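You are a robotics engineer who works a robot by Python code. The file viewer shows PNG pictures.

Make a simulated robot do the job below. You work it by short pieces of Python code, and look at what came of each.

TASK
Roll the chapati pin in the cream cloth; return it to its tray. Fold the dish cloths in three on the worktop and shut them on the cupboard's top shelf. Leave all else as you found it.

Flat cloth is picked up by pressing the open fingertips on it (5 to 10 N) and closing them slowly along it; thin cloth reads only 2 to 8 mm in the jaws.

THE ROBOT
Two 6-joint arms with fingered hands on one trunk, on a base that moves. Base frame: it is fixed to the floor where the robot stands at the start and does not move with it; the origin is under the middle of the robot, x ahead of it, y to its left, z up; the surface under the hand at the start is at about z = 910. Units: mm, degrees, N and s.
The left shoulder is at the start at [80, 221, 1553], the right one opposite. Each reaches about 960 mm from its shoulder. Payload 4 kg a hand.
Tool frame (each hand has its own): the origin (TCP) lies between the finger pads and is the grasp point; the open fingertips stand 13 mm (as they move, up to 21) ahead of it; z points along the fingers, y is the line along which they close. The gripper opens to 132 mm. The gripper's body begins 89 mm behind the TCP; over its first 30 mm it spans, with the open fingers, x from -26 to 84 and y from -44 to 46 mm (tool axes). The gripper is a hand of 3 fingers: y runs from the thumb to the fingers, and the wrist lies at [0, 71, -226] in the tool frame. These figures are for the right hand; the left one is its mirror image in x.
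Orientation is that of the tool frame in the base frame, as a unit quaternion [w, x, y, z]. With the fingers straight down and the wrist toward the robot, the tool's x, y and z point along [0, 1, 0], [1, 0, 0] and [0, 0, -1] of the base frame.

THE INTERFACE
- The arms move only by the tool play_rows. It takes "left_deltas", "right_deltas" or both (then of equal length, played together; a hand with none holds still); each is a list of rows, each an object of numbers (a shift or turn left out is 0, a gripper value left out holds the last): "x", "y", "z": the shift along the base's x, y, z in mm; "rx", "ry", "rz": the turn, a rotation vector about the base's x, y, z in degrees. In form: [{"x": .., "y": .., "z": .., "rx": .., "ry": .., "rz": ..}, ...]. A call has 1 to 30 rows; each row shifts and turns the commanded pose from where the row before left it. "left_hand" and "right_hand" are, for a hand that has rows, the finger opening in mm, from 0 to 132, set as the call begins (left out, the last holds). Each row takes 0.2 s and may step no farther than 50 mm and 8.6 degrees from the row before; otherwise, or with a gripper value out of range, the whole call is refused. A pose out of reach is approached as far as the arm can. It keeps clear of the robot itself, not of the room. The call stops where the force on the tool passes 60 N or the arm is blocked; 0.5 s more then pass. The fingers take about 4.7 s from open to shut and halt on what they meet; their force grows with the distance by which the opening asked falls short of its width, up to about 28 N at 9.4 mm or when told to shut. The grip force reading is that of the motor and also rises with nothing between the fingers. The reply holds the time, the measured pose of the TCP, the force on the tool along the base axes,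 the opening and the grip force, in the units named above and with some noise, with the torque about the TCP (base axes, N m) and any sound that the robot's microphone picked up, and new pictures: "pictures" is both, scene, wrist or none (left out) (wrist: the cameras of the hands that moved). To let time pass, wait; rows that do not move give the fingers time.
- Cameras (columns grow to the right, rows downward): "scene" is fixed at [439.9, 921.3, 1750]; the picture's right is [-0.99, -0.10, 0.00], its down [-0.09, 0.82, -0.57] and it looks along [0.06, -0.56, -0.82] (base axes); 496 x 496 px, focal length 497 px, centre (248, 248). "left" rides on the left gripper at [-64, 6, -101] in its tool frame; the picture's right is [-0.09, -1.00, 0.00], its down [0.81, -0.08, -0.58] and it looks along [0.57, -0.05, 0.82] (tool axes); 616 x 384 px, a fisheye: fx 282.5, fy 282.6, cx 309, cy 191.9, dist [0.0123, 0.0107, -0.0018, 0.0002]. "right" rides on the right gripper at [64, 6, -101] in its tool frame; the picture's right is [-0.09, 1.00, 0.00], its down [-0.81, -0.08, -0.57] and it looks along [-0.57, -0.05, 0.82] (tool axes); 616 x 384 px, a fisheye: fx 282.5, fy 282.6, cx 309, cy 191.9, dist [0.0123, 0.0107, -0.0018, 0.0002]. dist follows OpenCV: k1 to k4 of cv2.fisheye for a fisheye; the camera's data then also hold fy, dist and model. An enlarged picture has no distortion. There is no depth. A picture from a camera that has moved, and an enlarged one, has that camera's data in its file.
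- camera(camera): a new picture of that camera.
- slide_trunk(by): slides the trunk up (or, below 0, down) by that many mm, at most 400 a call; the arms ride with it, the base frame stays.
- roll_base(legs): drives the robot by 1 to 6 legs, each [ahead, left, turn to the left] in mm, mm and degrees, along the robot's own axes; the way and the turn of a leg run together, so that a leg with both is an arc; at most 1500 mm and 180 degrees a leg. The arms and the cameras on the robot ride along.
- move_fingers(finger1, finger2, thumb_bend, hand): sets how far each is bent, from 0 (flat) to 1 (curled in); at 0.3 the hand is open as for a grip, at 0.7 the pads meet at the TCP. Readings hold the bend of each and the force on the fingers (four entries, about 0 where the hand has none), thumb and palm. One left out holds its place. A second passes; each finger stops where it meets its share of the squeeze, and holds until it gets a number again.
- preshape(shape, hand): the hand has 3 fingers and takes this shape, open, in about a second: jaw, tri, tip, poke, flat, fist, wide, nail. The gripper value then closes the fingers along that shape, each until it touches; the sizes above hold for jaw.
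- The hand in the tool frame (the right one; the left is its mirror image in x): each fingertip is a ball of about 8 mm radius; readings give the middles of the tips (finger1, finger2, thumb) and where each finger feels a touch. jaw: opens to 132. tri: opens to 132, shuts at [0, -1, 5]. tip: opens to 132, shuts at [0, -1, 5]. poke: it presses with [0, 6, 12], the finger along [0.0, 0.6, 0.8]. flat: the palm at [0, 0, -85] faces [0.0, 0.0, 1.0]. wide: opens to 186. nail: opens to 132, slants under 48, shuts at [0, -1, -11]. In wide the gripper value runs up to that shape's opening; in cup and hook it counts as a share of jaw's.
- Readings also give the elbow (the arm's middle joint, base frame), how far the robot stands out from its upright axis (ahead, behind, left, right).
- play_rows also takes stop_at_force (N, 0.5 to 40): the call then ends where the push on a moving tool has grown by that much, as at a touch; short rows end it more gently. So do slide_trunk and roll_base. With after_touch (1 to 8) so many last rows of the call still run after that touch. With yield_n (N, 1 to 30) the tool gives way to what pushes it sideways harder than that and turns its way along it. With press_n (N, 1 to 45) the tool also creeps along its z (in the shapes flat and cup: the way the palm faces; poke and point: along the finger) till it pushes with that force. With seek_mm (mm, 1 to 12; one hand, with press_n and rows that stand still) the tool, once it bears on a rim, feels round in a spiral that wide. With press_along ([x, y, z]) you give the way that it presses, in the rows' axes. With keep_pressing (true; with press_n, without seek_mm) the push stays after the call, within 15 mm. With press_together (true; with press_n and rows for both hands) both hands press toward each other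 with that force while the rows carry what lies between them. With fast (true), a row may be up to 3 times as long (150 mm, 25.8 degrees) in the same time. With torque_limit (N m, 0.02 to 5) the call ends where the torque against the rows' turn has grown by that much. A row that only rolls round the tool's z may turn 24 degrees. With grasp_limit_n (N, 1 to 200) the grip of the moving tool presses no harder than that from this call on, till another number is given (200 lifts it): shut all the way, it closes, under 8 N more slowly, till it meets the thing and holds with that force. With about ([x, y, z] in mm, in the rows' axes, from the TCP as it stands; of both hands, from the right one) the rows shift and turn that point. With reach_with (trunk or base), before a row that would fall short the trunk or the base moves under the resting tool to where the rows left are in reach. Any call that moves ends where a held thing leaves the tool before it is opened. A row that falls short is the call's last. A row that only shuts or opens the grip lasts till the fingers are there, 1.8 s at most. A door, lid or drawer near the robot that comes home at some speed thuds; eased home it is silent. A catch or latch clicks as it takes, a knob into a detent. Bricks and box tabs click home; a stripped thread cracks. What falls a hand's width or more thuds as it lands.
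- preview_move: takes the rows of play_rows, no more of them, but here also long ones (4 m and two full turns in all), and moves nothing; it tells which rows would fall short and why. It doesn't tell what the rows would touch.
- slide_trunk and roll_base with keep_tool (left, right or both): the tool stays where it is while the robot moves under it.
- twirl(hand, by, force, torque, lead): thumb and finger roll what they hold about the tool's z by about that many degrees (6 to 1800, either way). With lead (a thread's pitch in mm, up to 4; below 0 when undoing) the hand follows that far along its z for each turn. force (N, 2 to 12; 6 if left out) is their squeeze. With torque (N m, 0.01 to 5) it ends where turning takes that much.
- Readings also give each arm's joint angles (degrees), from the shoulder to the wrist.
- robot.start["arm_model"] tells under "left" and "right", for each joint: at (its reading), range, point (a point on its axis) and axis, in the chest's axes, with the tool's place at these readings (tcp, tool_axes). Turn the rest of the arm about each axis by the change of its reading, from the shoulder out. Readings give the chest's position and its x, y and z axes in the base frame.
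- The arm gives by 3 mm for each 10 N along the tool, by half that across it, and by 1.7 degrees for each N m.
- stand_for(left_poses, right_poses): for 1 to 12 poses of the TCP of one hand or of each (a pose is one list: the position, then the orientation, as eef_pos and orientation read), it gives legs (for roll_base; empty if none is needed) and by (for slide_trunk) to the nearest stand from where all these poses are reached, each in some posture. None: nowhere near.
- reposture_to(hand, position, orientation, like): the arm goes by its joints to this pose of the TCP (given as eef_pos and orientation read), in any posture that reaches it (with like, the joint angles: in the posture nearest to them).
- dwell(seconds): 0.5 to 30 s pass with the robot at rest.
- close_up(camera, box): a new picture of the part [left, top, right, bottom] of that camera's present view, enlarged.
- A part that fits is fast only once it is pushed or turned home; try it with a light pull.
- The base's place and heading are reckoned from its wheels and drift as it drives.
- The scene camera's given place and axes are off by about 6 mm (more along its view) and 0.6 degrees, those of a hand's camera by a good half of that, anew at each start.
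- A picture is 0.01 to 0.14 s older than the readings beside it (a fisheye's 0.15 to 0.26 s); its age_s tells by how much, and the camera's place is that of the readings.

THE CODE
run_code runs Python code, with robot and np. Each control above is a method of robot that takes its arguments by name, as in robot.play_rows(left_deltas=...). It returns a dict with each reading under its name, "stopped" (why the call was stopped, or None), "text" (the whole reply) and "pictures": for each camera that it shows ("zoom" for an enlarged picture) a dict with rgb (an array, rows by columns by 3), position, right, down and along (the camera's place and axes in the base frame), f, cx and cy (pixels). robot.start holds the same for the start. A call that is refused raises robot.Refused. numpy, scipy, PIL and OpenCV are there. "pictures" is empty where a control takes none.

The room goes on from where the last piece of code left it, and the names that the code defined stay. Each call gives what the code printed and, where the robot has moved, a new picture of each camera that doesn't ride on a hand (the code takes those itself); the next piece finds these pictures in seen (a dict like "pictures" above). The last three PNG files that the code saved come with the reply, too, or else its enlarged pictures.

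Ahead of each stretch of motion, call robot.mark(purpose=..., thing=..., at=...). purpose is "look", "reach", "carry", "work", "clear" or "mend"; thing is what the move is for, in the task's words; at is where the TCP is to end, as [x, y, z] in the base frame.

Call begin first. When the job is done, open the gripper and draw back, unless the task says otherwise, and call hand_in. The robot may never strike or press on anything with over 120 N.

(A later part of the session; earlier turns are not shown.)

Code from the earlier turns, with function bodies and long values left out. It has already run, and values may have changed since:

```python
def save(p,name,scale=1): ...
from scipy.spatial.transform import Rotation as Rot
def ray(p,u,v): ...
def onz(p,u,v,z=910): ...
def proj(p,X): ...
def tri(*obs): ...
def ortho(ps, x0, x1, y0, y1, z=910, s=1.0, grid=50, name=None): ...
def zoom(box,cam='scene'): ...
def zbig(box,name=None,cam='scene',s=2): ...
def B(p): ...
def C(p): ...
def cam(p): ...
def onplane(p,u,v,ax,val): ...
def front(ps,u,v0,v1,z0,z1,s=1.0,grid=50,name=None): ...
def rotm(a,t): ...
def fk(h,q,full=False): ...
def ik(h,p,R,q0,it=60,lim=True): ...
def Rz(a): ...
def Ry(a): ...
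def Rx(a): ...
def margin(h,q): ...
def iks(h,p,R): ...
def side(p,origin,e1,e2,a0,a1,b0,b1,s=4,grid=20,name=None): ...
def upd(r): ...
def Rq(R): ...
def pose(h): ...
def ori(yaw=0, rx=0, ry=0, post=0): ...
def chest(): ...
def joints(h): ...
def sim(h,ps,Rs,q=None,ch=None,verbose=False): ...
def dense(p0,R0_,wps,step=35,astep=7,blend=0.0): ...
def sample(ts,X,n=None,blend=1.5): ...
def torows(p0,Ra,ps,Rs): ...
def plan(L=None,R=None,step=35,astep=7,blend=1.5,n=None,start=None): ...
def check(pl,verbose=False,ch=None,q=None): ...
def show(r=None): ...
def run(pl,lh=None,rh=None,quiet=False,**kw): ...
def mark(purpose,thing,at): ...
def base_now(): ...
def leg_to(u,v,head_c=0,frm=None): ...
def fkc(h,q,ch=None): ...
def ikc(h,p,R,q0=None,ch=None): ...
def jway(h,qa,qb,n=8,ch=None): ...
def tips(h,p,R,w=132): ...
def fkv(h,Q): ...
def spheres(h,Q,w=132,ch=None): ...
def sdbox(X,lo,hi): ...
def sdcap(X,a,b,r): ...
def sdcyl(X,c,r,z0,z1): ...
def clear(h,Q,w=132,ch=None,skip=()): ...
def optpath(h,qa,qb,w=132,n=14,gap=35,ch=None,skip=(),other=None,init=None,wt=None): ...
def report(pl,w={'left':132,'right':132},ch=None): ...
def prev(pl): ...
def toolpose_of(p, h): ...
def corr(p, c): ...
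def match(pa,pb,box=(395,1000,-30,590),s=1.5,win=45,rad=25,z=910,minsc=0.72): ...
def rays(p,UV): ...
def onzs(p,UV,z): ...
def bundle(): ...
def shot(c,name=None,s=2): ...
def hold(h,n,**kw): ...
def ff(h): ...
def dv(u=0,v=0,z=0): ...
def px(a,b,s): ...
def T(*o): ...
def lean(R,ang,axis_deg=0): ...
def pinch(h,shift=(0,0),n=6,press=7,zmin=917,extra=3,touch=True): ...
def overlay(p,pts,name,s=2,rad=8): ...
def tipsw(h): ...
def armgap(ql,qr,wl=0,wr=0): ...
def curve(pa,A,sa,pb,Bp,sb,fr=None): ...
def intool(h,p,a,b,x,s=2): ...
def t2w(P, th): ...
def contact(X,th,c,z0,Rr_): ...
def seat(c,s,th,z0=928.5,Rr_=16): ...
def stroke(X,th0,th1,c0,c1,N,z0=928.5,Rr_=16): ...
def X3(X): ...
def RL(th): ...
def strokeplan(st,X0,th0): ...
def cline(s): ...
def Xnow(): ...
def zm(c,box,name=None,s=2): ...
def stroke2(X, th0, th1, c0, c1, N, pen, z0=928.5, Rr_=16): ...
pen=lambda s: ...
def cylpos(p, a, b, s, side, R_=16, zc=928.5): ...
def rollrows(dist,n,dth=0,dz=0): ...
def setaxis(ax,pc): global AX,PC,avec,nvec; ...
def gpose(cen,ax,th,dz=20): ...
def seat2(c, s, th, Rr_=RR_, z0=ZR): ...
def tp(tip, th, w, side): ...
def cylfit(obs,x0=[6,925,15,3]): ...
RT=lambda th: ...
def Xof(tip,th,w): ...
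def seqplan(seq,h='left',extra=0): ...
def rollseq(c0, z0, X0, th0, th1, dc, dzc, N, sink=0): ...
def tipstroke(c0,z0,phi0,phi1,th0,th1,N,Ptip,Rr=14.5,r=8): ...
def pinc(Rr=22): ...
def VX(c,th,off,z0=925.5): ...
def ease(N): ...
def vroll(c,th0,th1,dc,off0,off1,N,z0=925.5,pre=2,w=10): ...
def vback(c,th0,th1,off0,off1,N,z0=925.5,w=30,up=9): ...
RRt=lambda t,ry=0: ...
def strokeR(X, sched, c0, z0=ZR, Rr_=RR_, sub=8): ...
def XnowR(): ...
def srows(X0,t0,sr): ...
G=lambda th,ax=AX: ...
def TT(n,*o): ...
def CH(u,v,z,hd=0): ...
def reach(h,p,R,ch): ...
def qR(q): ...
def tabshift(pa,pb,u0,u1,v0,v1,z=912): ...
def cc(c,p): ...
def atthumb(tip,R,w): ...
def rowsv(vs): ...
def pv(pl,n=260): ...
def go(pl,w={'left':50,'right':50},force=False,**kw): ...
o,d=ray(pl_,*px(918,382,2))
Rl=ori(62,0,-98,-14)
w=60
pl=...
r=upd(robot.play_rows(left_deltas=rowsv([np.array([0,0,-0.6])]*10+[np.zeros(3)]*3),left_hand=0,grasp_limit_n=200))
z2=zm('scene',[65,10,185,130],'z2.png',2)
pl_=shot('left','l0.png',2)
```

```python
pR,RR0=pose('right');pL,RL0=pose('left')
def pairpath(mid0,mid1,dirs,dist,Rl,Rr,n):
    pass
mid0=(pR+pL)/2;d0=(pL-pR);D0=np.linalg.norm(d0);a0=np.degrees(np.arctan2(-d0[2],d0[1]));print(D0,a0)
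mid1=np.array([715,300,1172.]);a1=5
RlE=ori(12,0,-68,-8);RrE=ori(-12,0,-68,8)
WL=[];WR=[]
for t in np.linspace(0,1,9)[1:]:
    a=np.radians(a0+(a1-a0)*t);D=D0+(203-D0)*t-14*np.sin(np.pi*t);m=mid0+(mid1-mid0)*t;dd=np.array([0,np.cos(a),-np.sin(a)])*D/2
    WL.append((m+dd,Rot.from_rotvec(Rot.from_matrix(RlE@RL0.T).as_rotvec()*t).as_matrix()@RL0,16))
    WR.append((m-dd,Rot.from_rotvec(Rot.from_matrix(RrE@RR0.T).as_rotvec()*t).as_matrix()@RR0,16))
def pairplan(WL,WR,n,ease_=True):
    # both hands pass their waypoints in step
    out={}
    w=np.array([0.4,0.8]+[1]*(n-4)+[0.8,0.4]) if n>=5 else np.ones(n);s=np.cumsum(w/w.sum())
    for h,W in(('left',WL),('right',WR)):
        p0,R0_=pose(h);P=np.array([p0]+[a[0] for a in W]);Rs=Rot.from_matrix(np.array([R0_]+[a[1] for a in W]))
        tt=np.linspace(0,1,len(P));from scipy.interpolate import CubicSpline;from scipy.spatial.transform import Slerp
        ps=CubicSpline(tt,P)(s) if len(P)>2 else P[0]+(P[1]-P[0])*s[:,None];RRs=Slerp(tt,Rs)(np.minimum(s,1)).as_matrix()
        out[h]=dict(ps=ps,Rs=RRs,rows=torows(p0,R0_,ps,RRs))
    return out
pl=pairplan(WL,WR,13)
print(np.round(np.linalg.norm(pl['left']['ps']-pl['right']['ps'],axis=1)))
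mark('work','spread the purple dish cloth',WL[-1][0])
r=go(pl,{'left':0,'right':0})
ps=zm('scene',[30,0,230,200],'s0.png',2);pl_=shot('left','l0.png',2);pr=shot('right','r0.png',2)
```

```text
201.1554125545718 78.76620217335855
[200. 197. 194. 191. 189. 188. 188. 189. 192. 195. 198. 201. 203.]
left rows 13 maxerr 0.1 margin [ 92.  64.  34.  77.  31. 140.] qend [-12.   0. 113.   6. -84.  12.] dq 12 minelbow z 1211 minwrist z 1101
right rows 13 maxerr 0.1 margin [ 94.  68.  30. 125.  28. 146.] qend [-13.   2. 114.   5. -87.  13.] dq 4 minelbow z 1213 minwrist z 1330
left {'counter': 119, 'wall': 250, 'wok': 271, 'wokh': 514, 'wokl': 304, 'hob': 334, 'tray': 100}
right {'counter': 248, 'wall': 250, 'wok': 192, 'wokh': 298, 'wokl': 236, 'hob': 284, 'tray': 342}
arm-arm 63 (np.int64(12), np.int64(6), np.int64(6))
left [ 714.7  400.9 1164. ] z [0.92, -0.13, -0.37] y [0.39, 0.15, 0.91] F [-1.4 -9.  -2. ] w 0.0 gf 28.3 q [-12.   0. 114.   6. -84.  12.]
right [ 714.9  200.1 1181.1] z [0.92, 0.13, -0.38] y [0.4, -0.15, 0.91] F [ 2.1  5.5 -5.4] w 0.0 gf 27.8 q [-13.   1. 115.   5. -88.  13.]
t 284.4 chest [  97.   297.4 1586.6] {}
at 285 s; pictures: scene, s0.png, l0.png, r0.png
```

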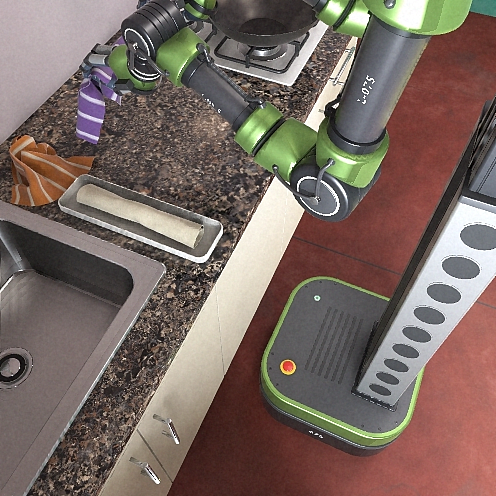

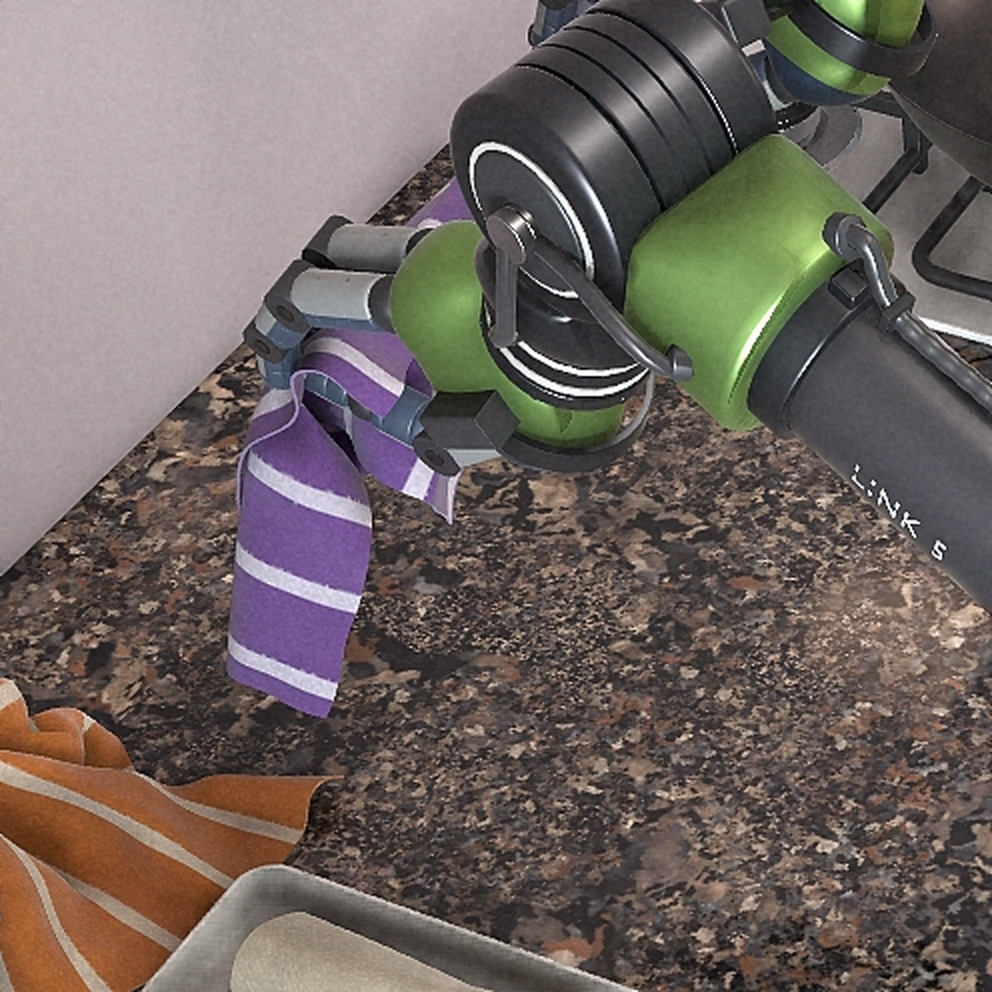

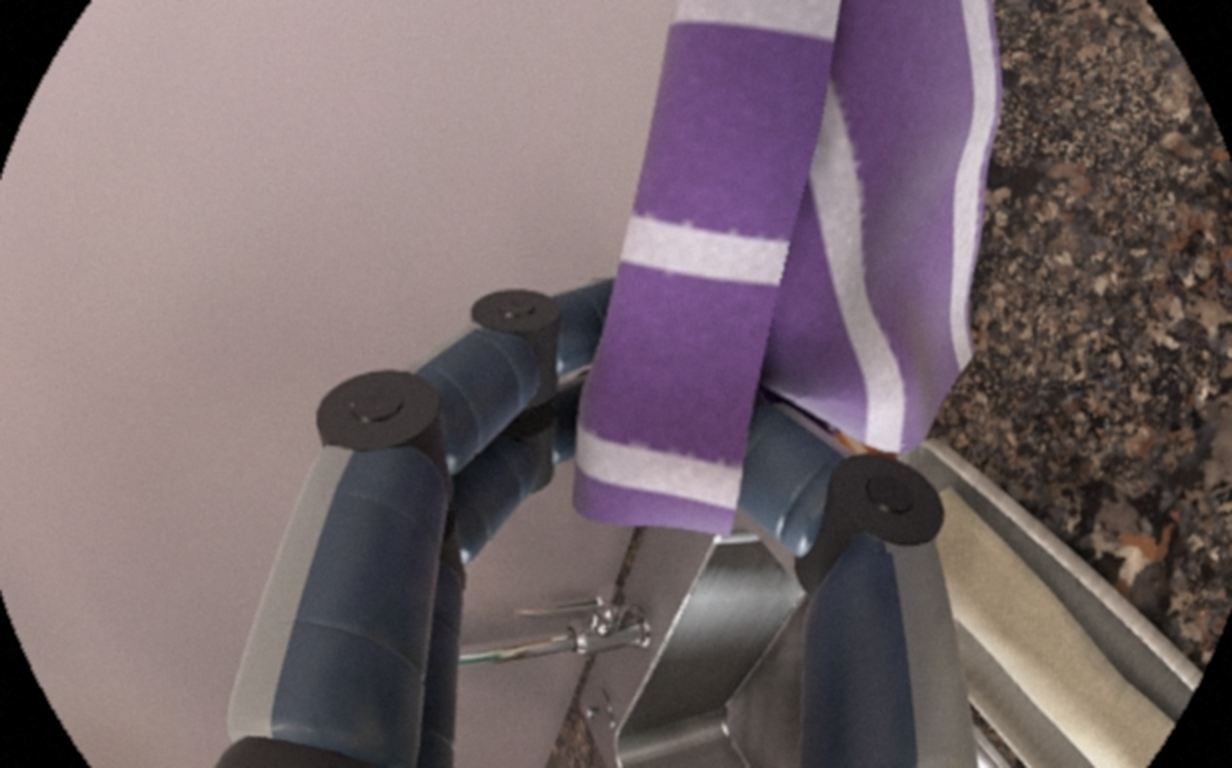

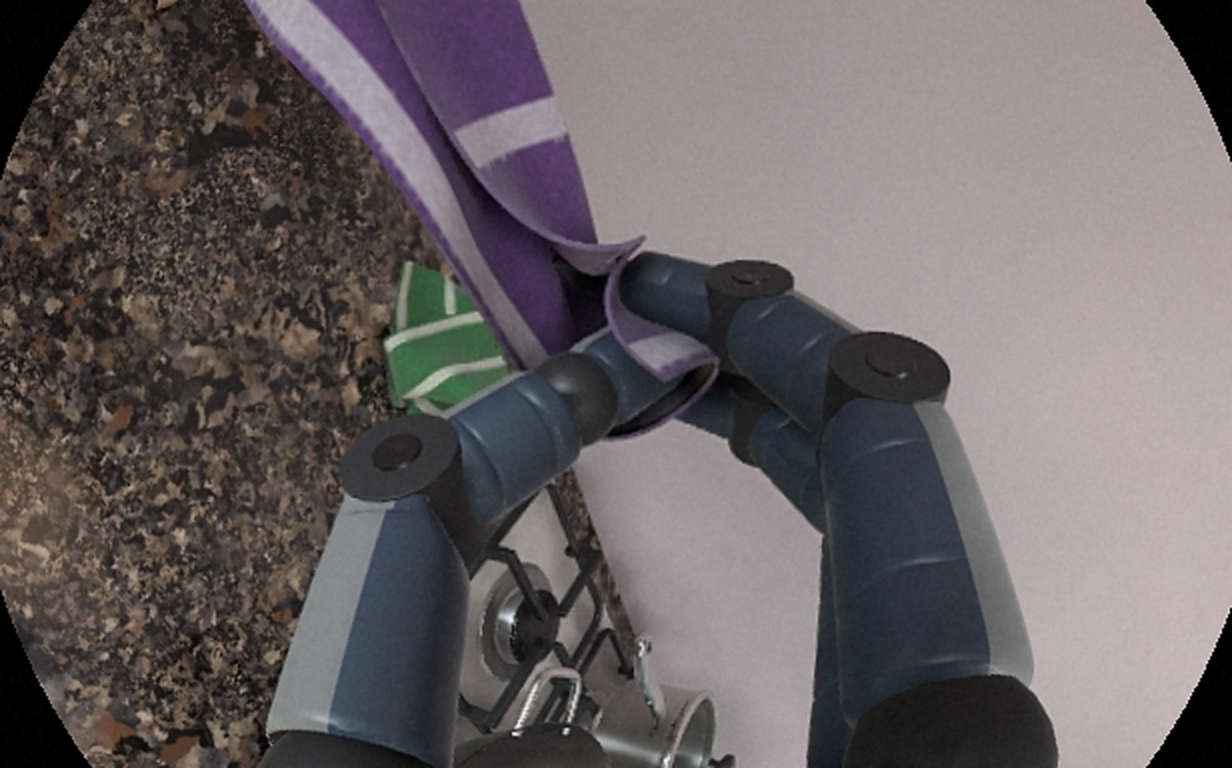

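```python
z1=zm('left',[330,130,480,270],'z1.png',1.6);z2=zm('scene',[65,55,135,150],'z2.png',2);z3=zm('right',[60,0,330,200],'z3.png',1.6)
```

```text
at 285 s; pictures: z1.png, z2.png, z3.png
```

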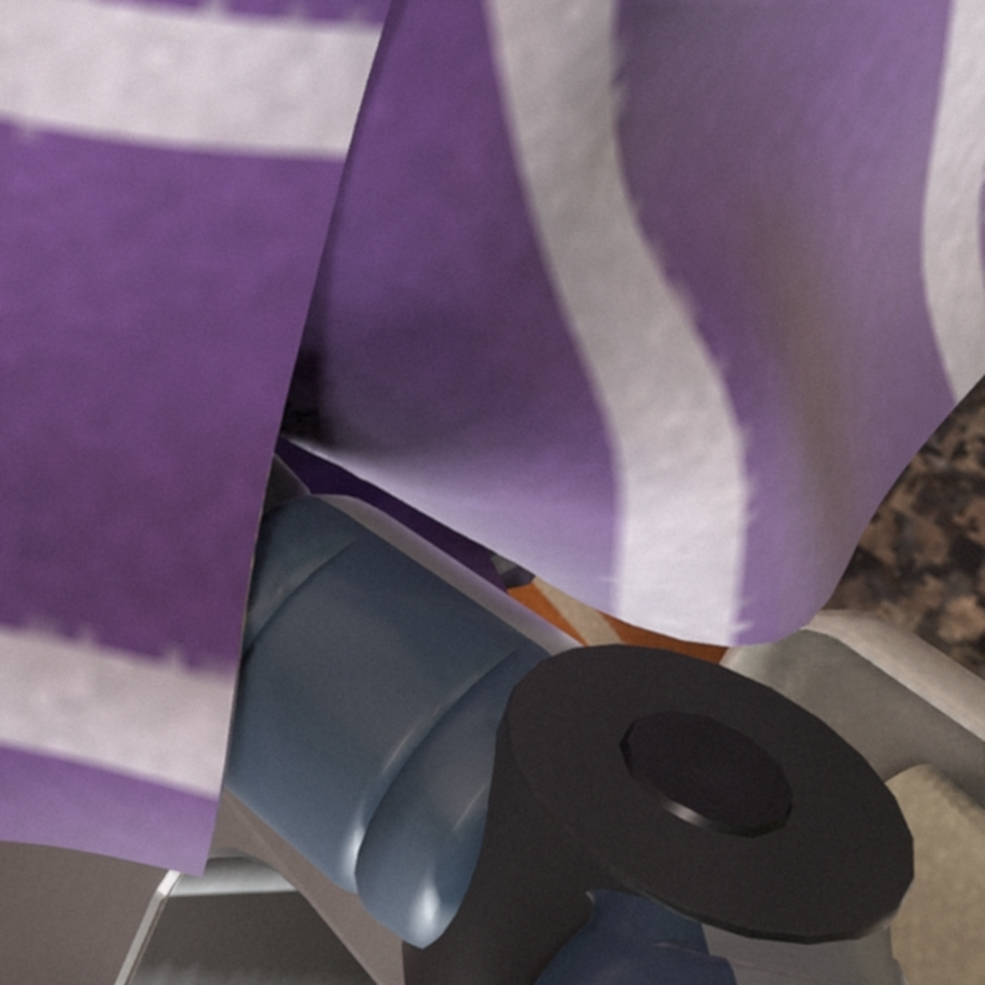

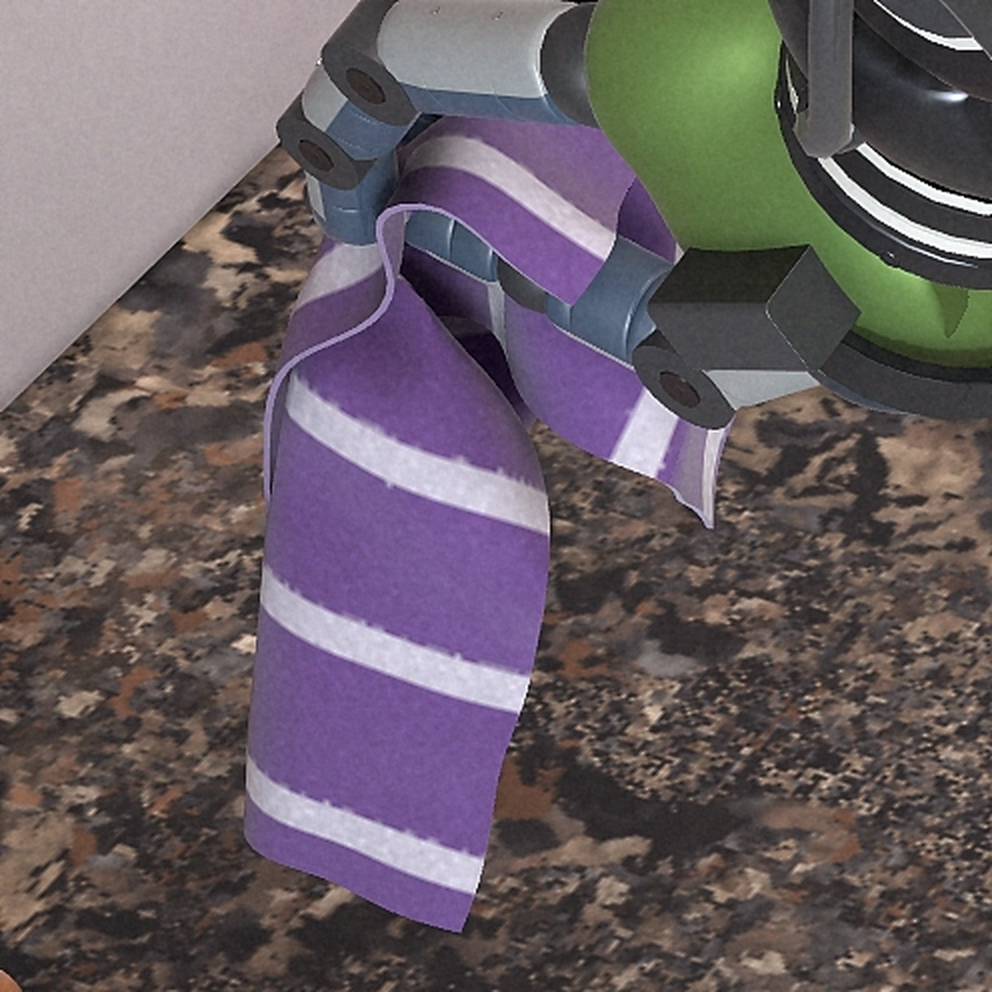

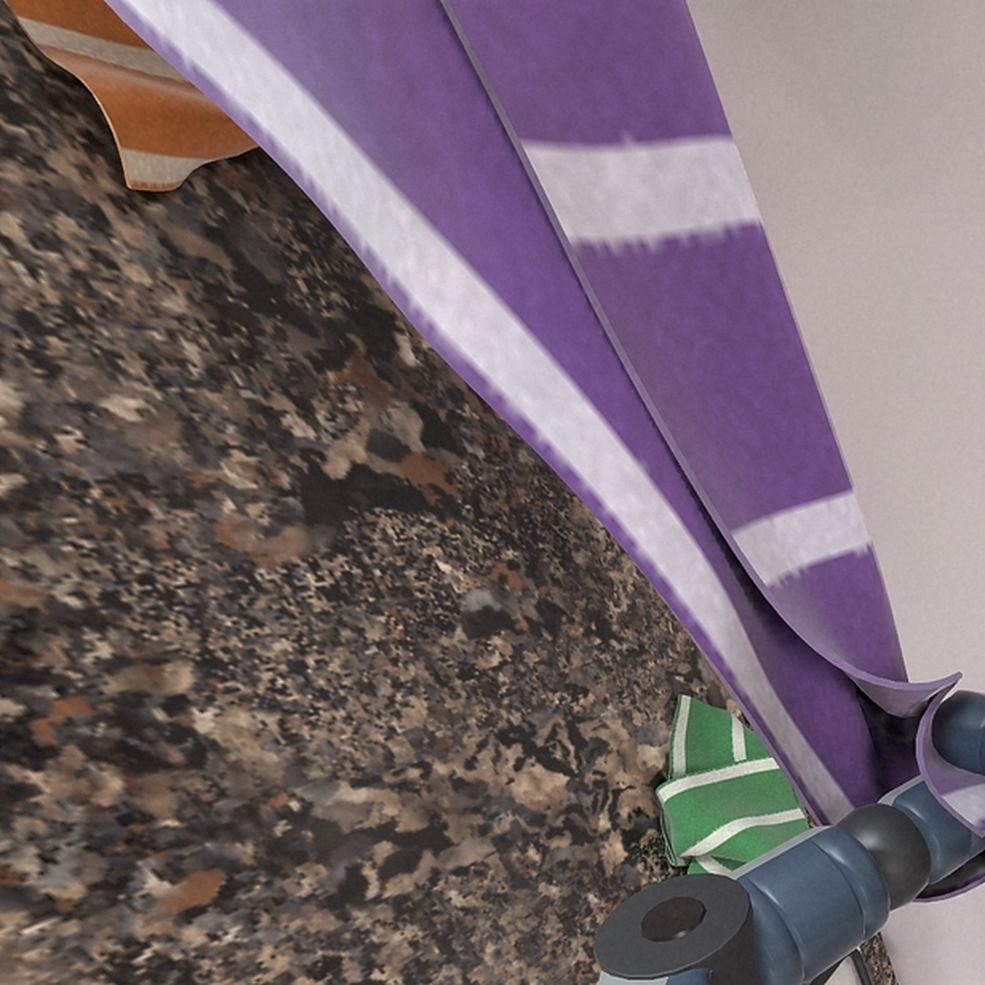

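```python
def pairway(pts,D=203,dz=0,vc=300,du=0,roll=12,head=8):
    WL=[];WR=[]
    for a in pts:
        u,z,t=a[:3];dz_=a[3] if len(a)>3 else dz;du_=a[4] if len(a)>4 else du
        Dv=np.sqrt(D*D-dz_**2-du_**2)
        WL.append((np.array([u+du_/2,vc+Dv/2,z-dz_/2]),ori(roll,0,-t,-head)));WR.append((np.array([u-du_/2,vc-Dv/2,z+dz_/2]),ori(-roll,0,-t,head)))
    return WL,WR
WL,WR=pairway([(718,1110,64,14),(700,1045,60,10),(655,985,55,5),(590,944,50,0)],D=196,vc=292)
pl=pairplan(WL,WR,14)
mark('mend','the purple dish cloth, caught double',WL[-1][0])
r=go(pl,{'left':0,'right':0})
ps=zm('scene',[70,60,230,220],'s0.png',2);pl_=shot('left','l0.png',2);pr=shot('right','r0.png',2)
```

```text
left rows 14 maxerr 0.1 margin [ 89.  56.  35. 158.  31. 155.] qend [-18. -10.  95.   6. -73.  17.] dq 3 minelbow z 1210 minwrist z 1142
right rows 14 maxerr 0.1 margin [ 90.  55.  34. 158.  28. 156.] qend [-17. -11.  95.   6. -73.  16.] dq 3 minelbow z 1210 minwrist z 1142
left {'counter': 16, 'wall': 281, 'wok': 305, 'wokh': 521, 'wokl': 375, 'hob': 366, 'tray': 51}
right {'counter': 16, 'wall': 281, 'wok': 118, 'wokh': 299, 'wokl': 202, 'hob': 186, 'tray': 213}
arm-arm 49 (np.int64(13), np.int64(6), np.int64(6))
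left [589.9 389.8 943.2] z [0.76, -0.11, -0.64] y [0.65, 0.12, 0.75] F [-0.5 -6.6 -0.8] w 0.0 gf 28.2 q [-18. -11.  95.   6. -73.  18.]
right [590.  193.2 944.4] z [0.76, 0.1, -0.65] y [0.65, -0.12, 0.75] F [ 2.5  4.9 -4.8] w 0.0 gf 28.3 q [-17. -11.  96.   6. -74.  16.]
t 288.6 chest [  96.2  297.4 1586.6] {}
at 289 s; pictures: scene, s0.png, l0.png, r0.png
```

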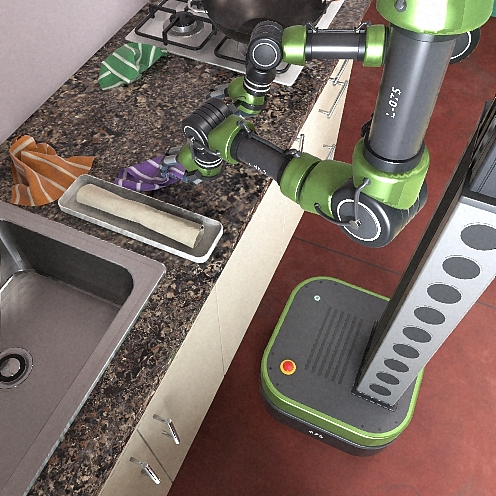

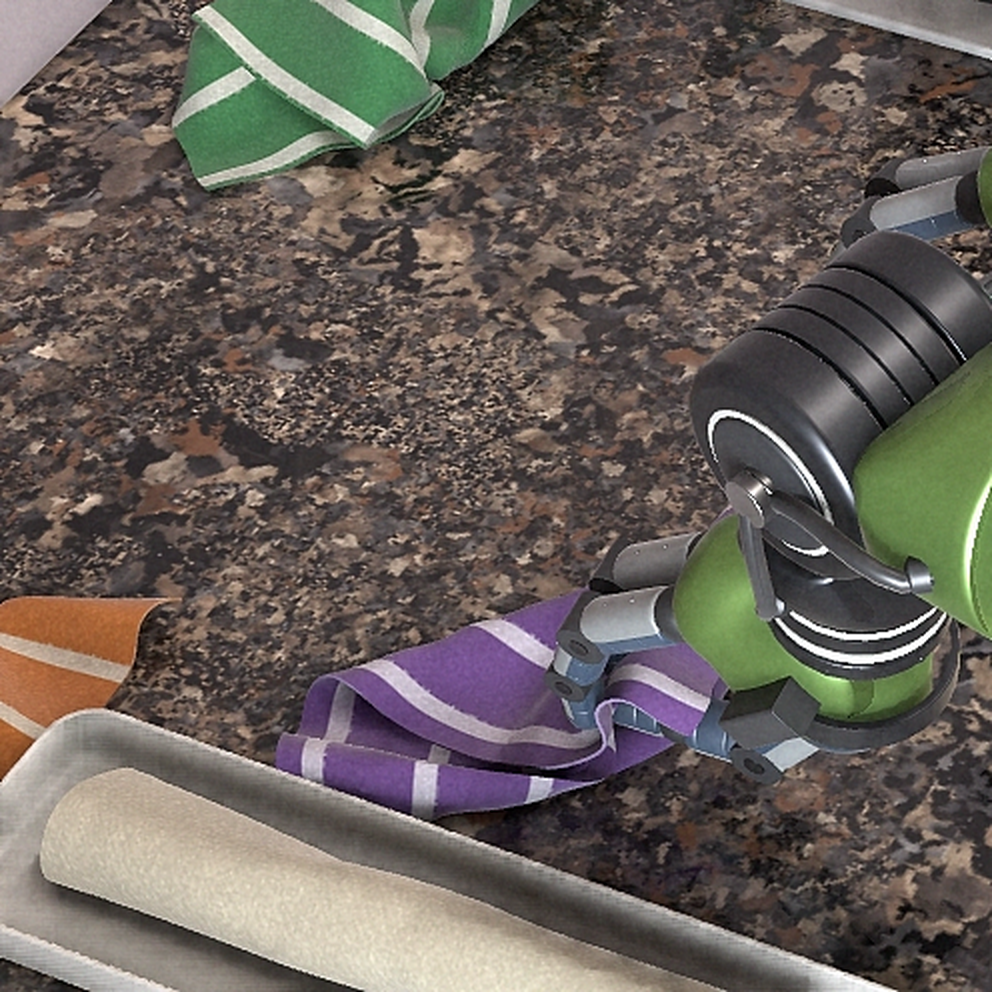

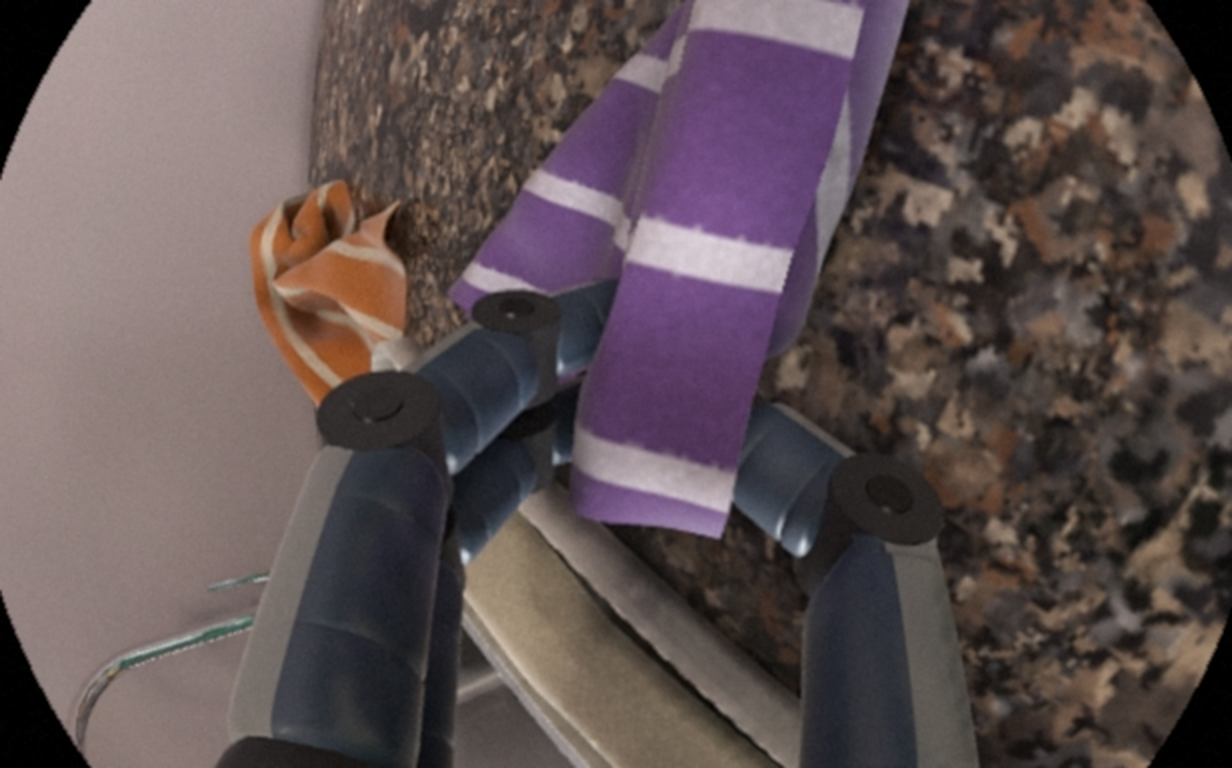

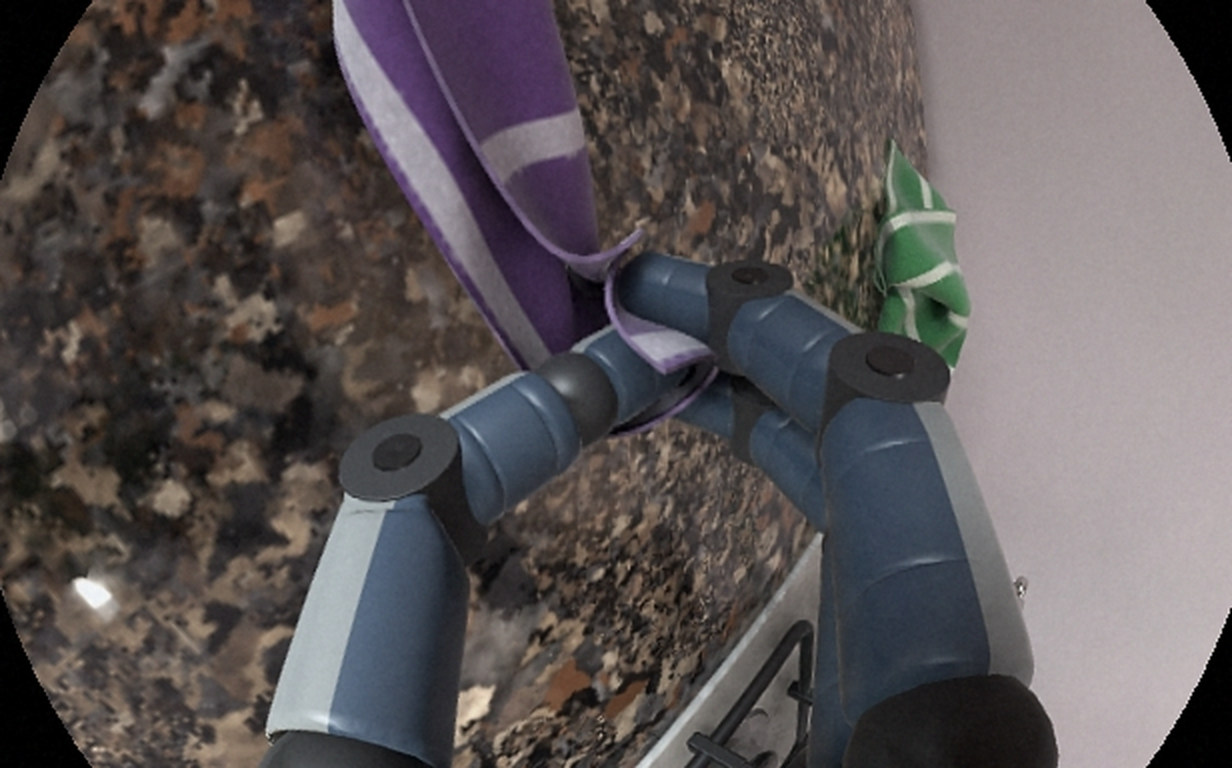

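```python
p0,R_=pose('left');y=R_[:,1]
st_=[y*1.5,y*3,y*3,y*3,y*3,y*2+[-2,0,0],np.array([-4,0.5,0.]),np.array([-5,0.5,0.]),np.array([-3,0.5,0.])]
r=upd(robot.play_rows(left_deltas=rowsv(st_),left_hand=28));print(tipsw('left'))
z2=zm('scene',[125,140,205,210],'z2.png',2);pl_=shot('left','l0.png',2)
```

```text
[[604.2 383.5 970.3]
 [605.  407.5 966.8]
 [574.5 390.7 935.1]]
at 291 s; pictures: scene, z2.png, l0.png
```

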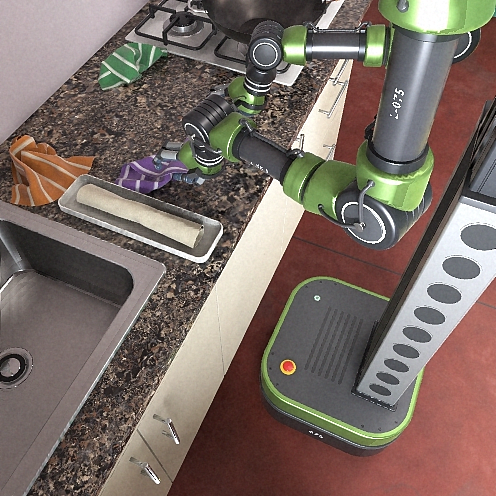

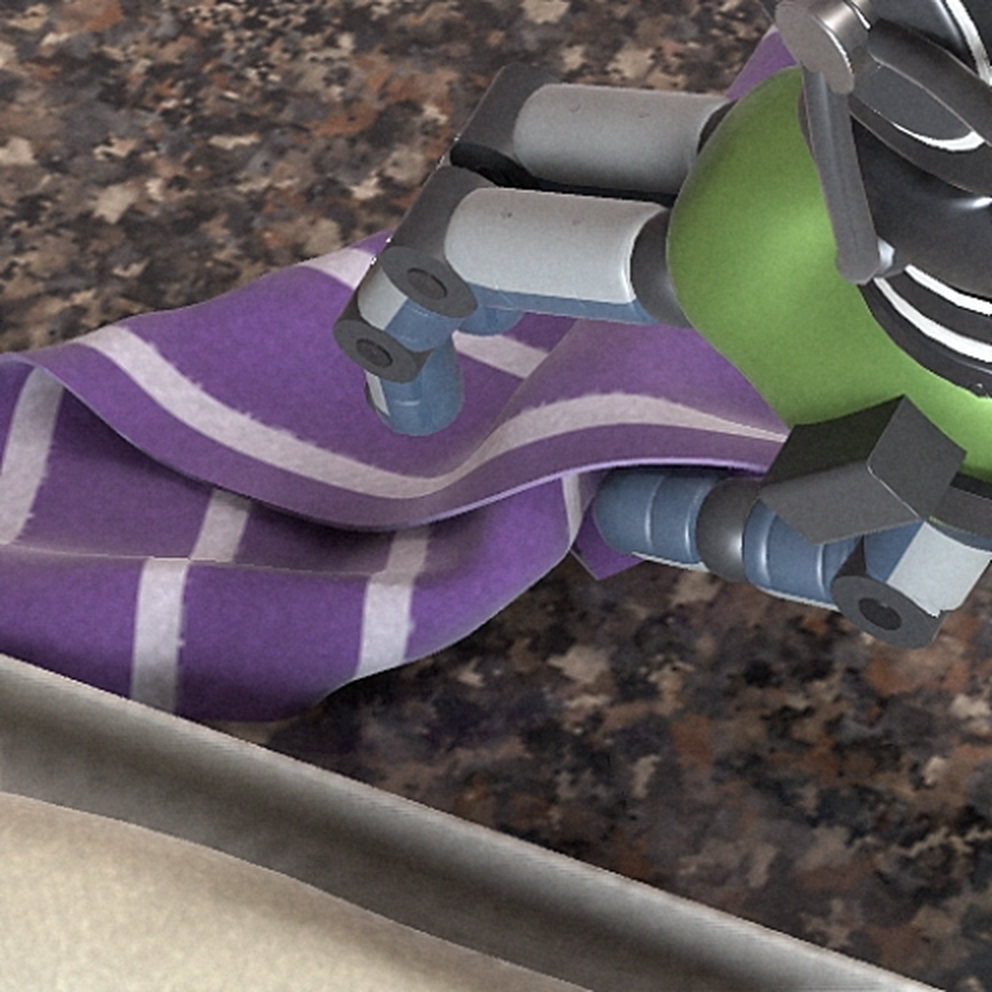

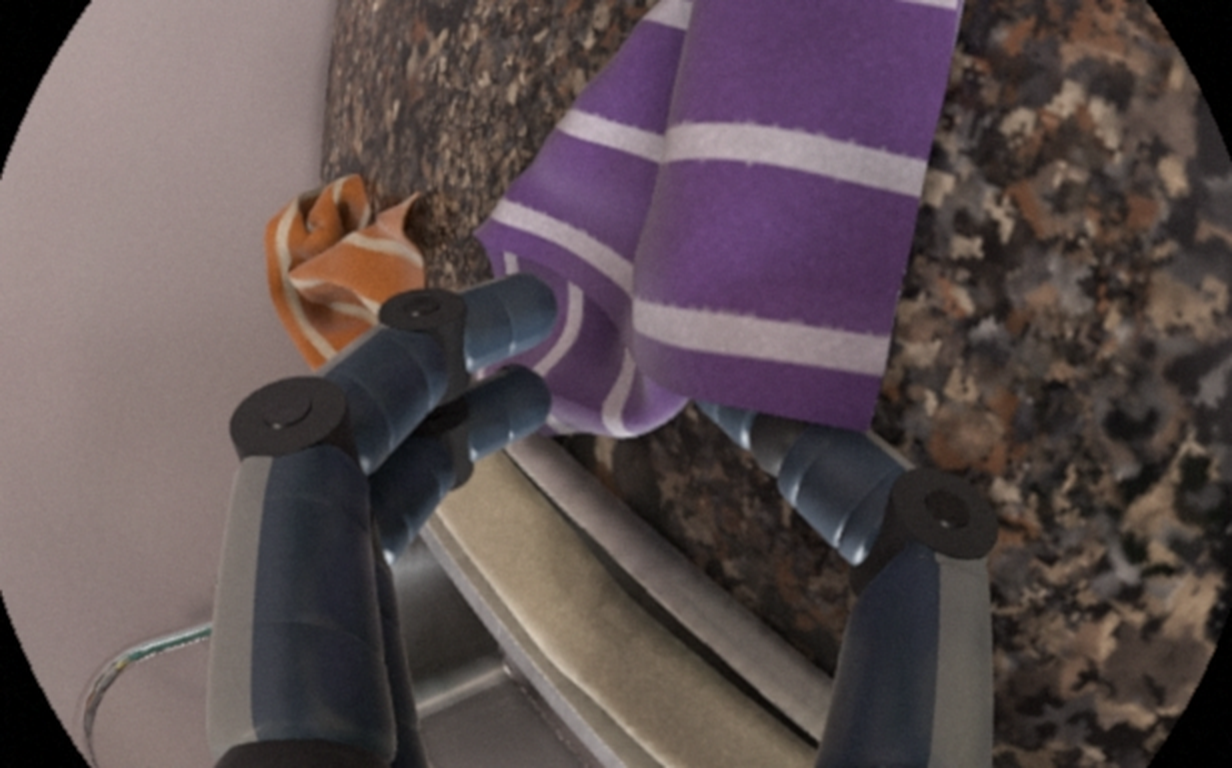

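```python
for z in(942,948,954):
    print(z,[np.round(onz(pl_,*px(a,b,2),z)) for a,b in [(868,430),(922,180),(958,10),(760,413),(690,400)]])
curve(pl_,[(780,416),(720,405),(680,395)],2,z2,[(780,468),(700,462),(620,460),(560,474),(480,503),(400,526),(340,524)],2)
for a,b in [(600,578),(640,562),(575,545)]: print(onz(z2,*px(a,b,2),915))
print(onz(z2,*px(570,480,2),938))
pr=shot('right','r0.png',2)
```

```text
942 [array([537., 380., 942.]), array([544., 337., 942.]), array([546., 308., 942.]), array([558., 389., 942.]), array([575., 396., 942.])]
948 [array([535., 377., 948.]), array([542., 337., 948.]), array([544., 310., 948.]), array([555., 386., 948.]), array([571., 392., 948.])]
954 [array([534., 375., 954.]), array([540., 337., 954.]), array([542., 312., 954.]), array([553., 383., 954.]), array([567., 388., 954.])]
(780, 416) [550.9 383.5 949.1] 0.0 
(720, 405) [563.1 388.3 949.6] 0.0 
(680, 395) [573.2 392.  949. ] 0.0 
[581.5 392.1 915. ]
[576.9 385.7 915. ]
[589.5 387.  915. ]
[585.  391.2 938. ]
at 291 s; pictures: r0.png
```

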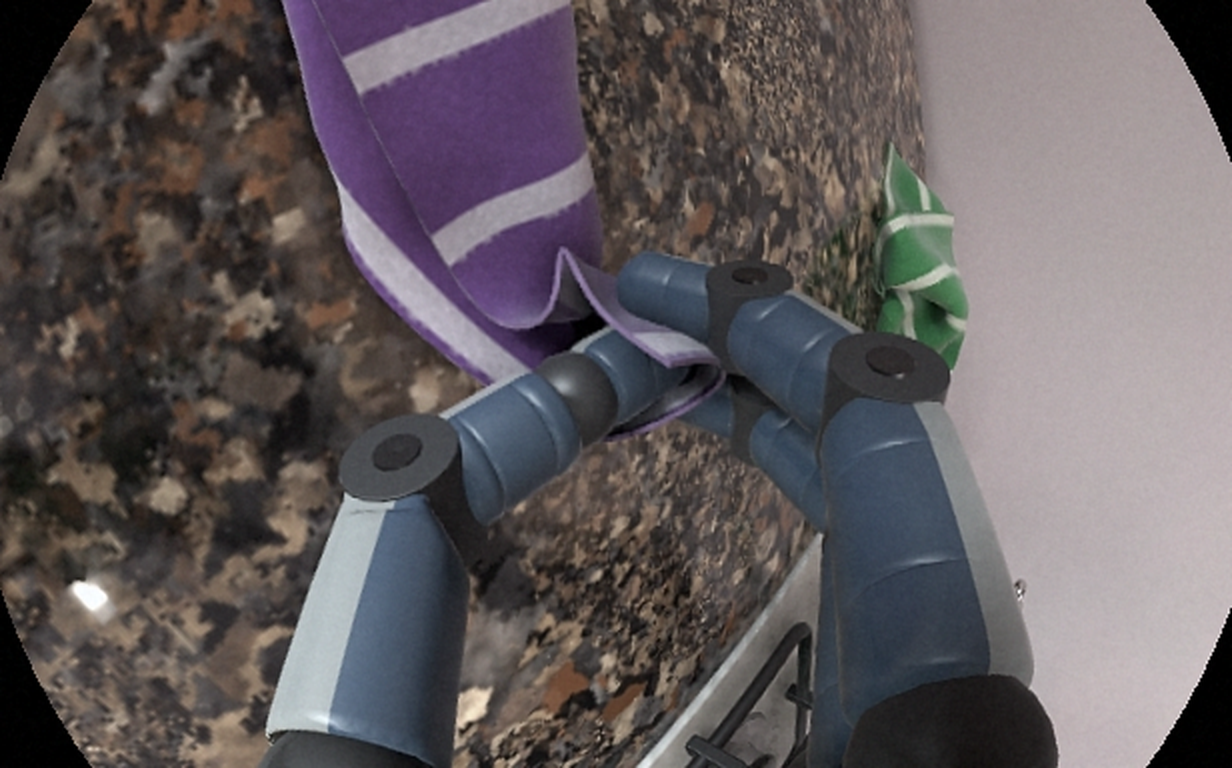

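```python
p0,R_=pose('left');t0_=tipsw('left')[2]
mark('reach','the second corner of the purple dish cloth',p0+[-23,-24,1])
pl=plan(L=[(p0+[-18,-4,0],R_,9),(p0+np.array([551,367,936.5])-t0_,R_,9)],blend=1);r=run(pl,quiet=True);print(tipsw('left'))
z2=zm('scene',[125,130,205,210],'z2.png',2);pl_=shot('left','l0.png',2)
```

```text
[[580.6 359.8 971.2]
 [581.3 383.8 967.7]
 [550.8 367.  936. ]]
at 293 s; pictures: scene, z2.png, l0.png
```

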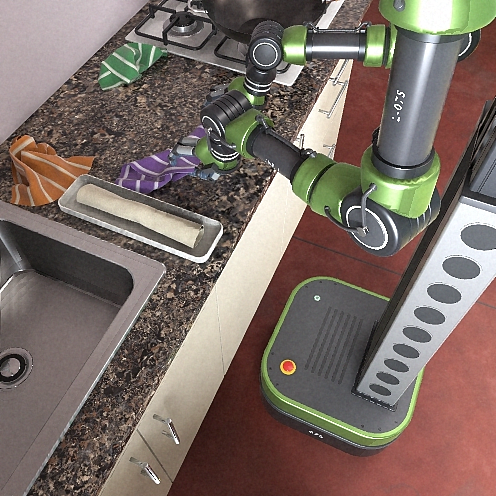

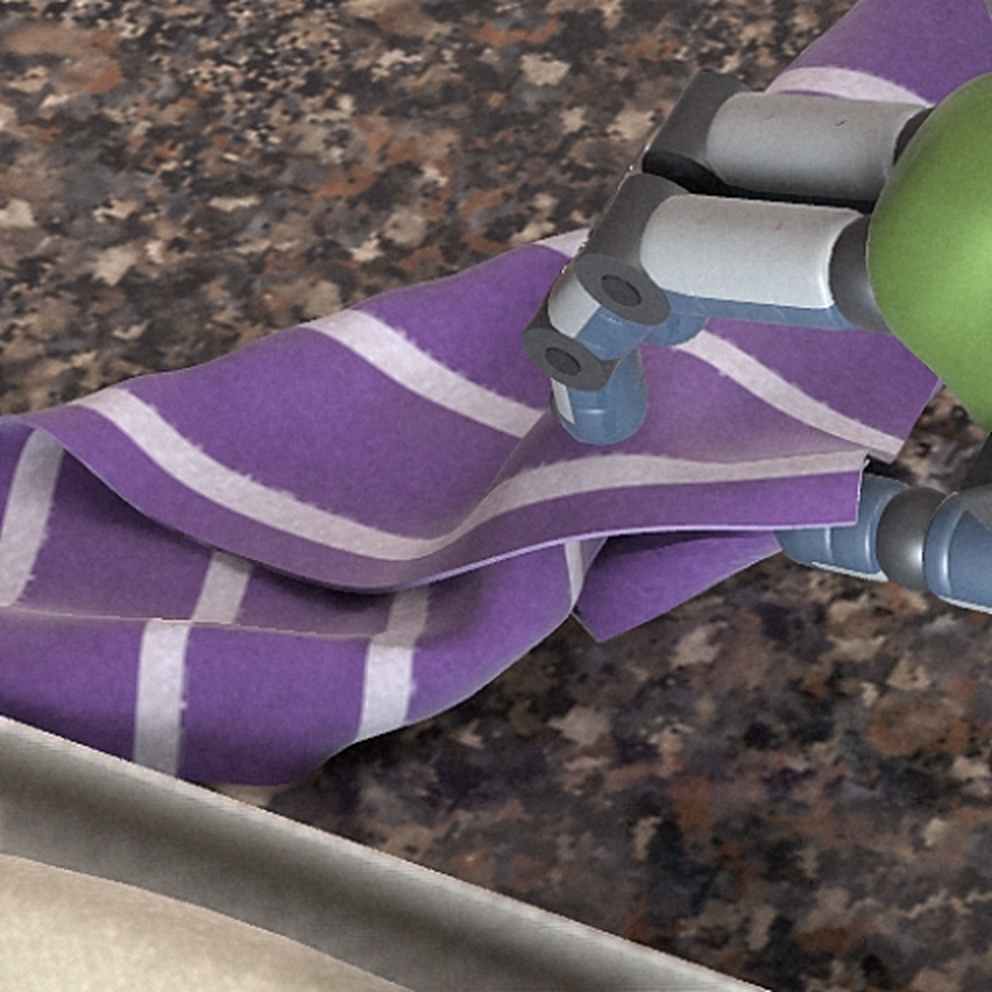

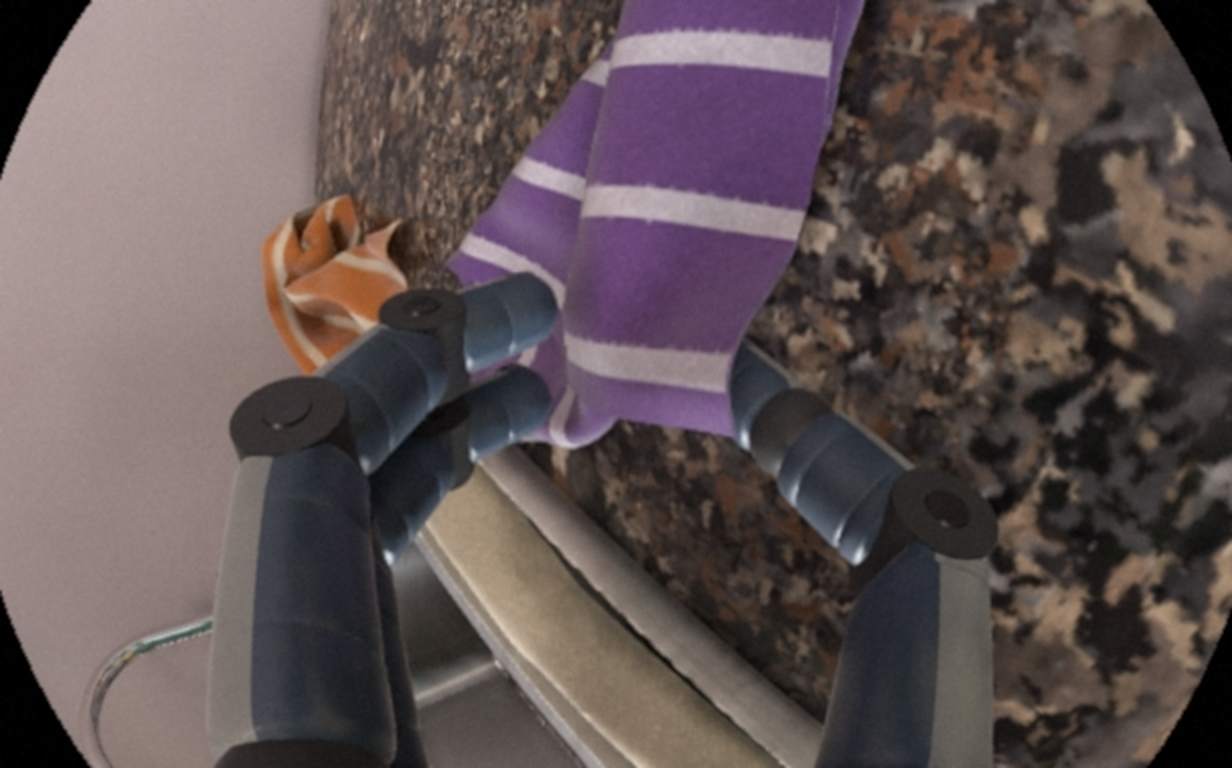

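```python
st_=[np.array([1,-2,0.]),np.array([1,-2,0.5])]+[np.array([0,0,0.7])]*4+[np.zeros(3)]*2
r=upd(robot.play_rows(left_deltas=rowsv(st_),left_hand=0,grasp_limit_n=200));show(r);ff('left')
z2=zm('scene',[125,130,205,210],'z2.png',2);pl_=shot('left','l0.png',2)
```

```text
left [564.2 366.  959. ] z [0.76, -0.11, -0.64] y [0.65, 0.12, 0.75] F [-1.3 -4.1 -1.2] w 0.0 gf 28.2 q [-24. -13. 100.   4. -75.  24.]
right [589.7 192.8 945.1] z [0.76, 0.11, -0.64] y [0.65, -0.12, 0.75] F [ 2.4  2.4 -4.7] w 0.0 gf 27.9 q [-16. -11.  96.   6. -73.  16.]
t 294.6 chest [  95.8  297.4 1586.6] {}
left ff [0.0, 0.0, 0.1, 0.0, 0.1, 0.1] tips [[-12.5, 4.3, 5.7], [11.8, 3.3, 4.2], [-0.2, -5.8, 4.1]] bend [0.71, 0.72, 0.7]
at 295 s; pictures: scene, z2.png, l0.png
```

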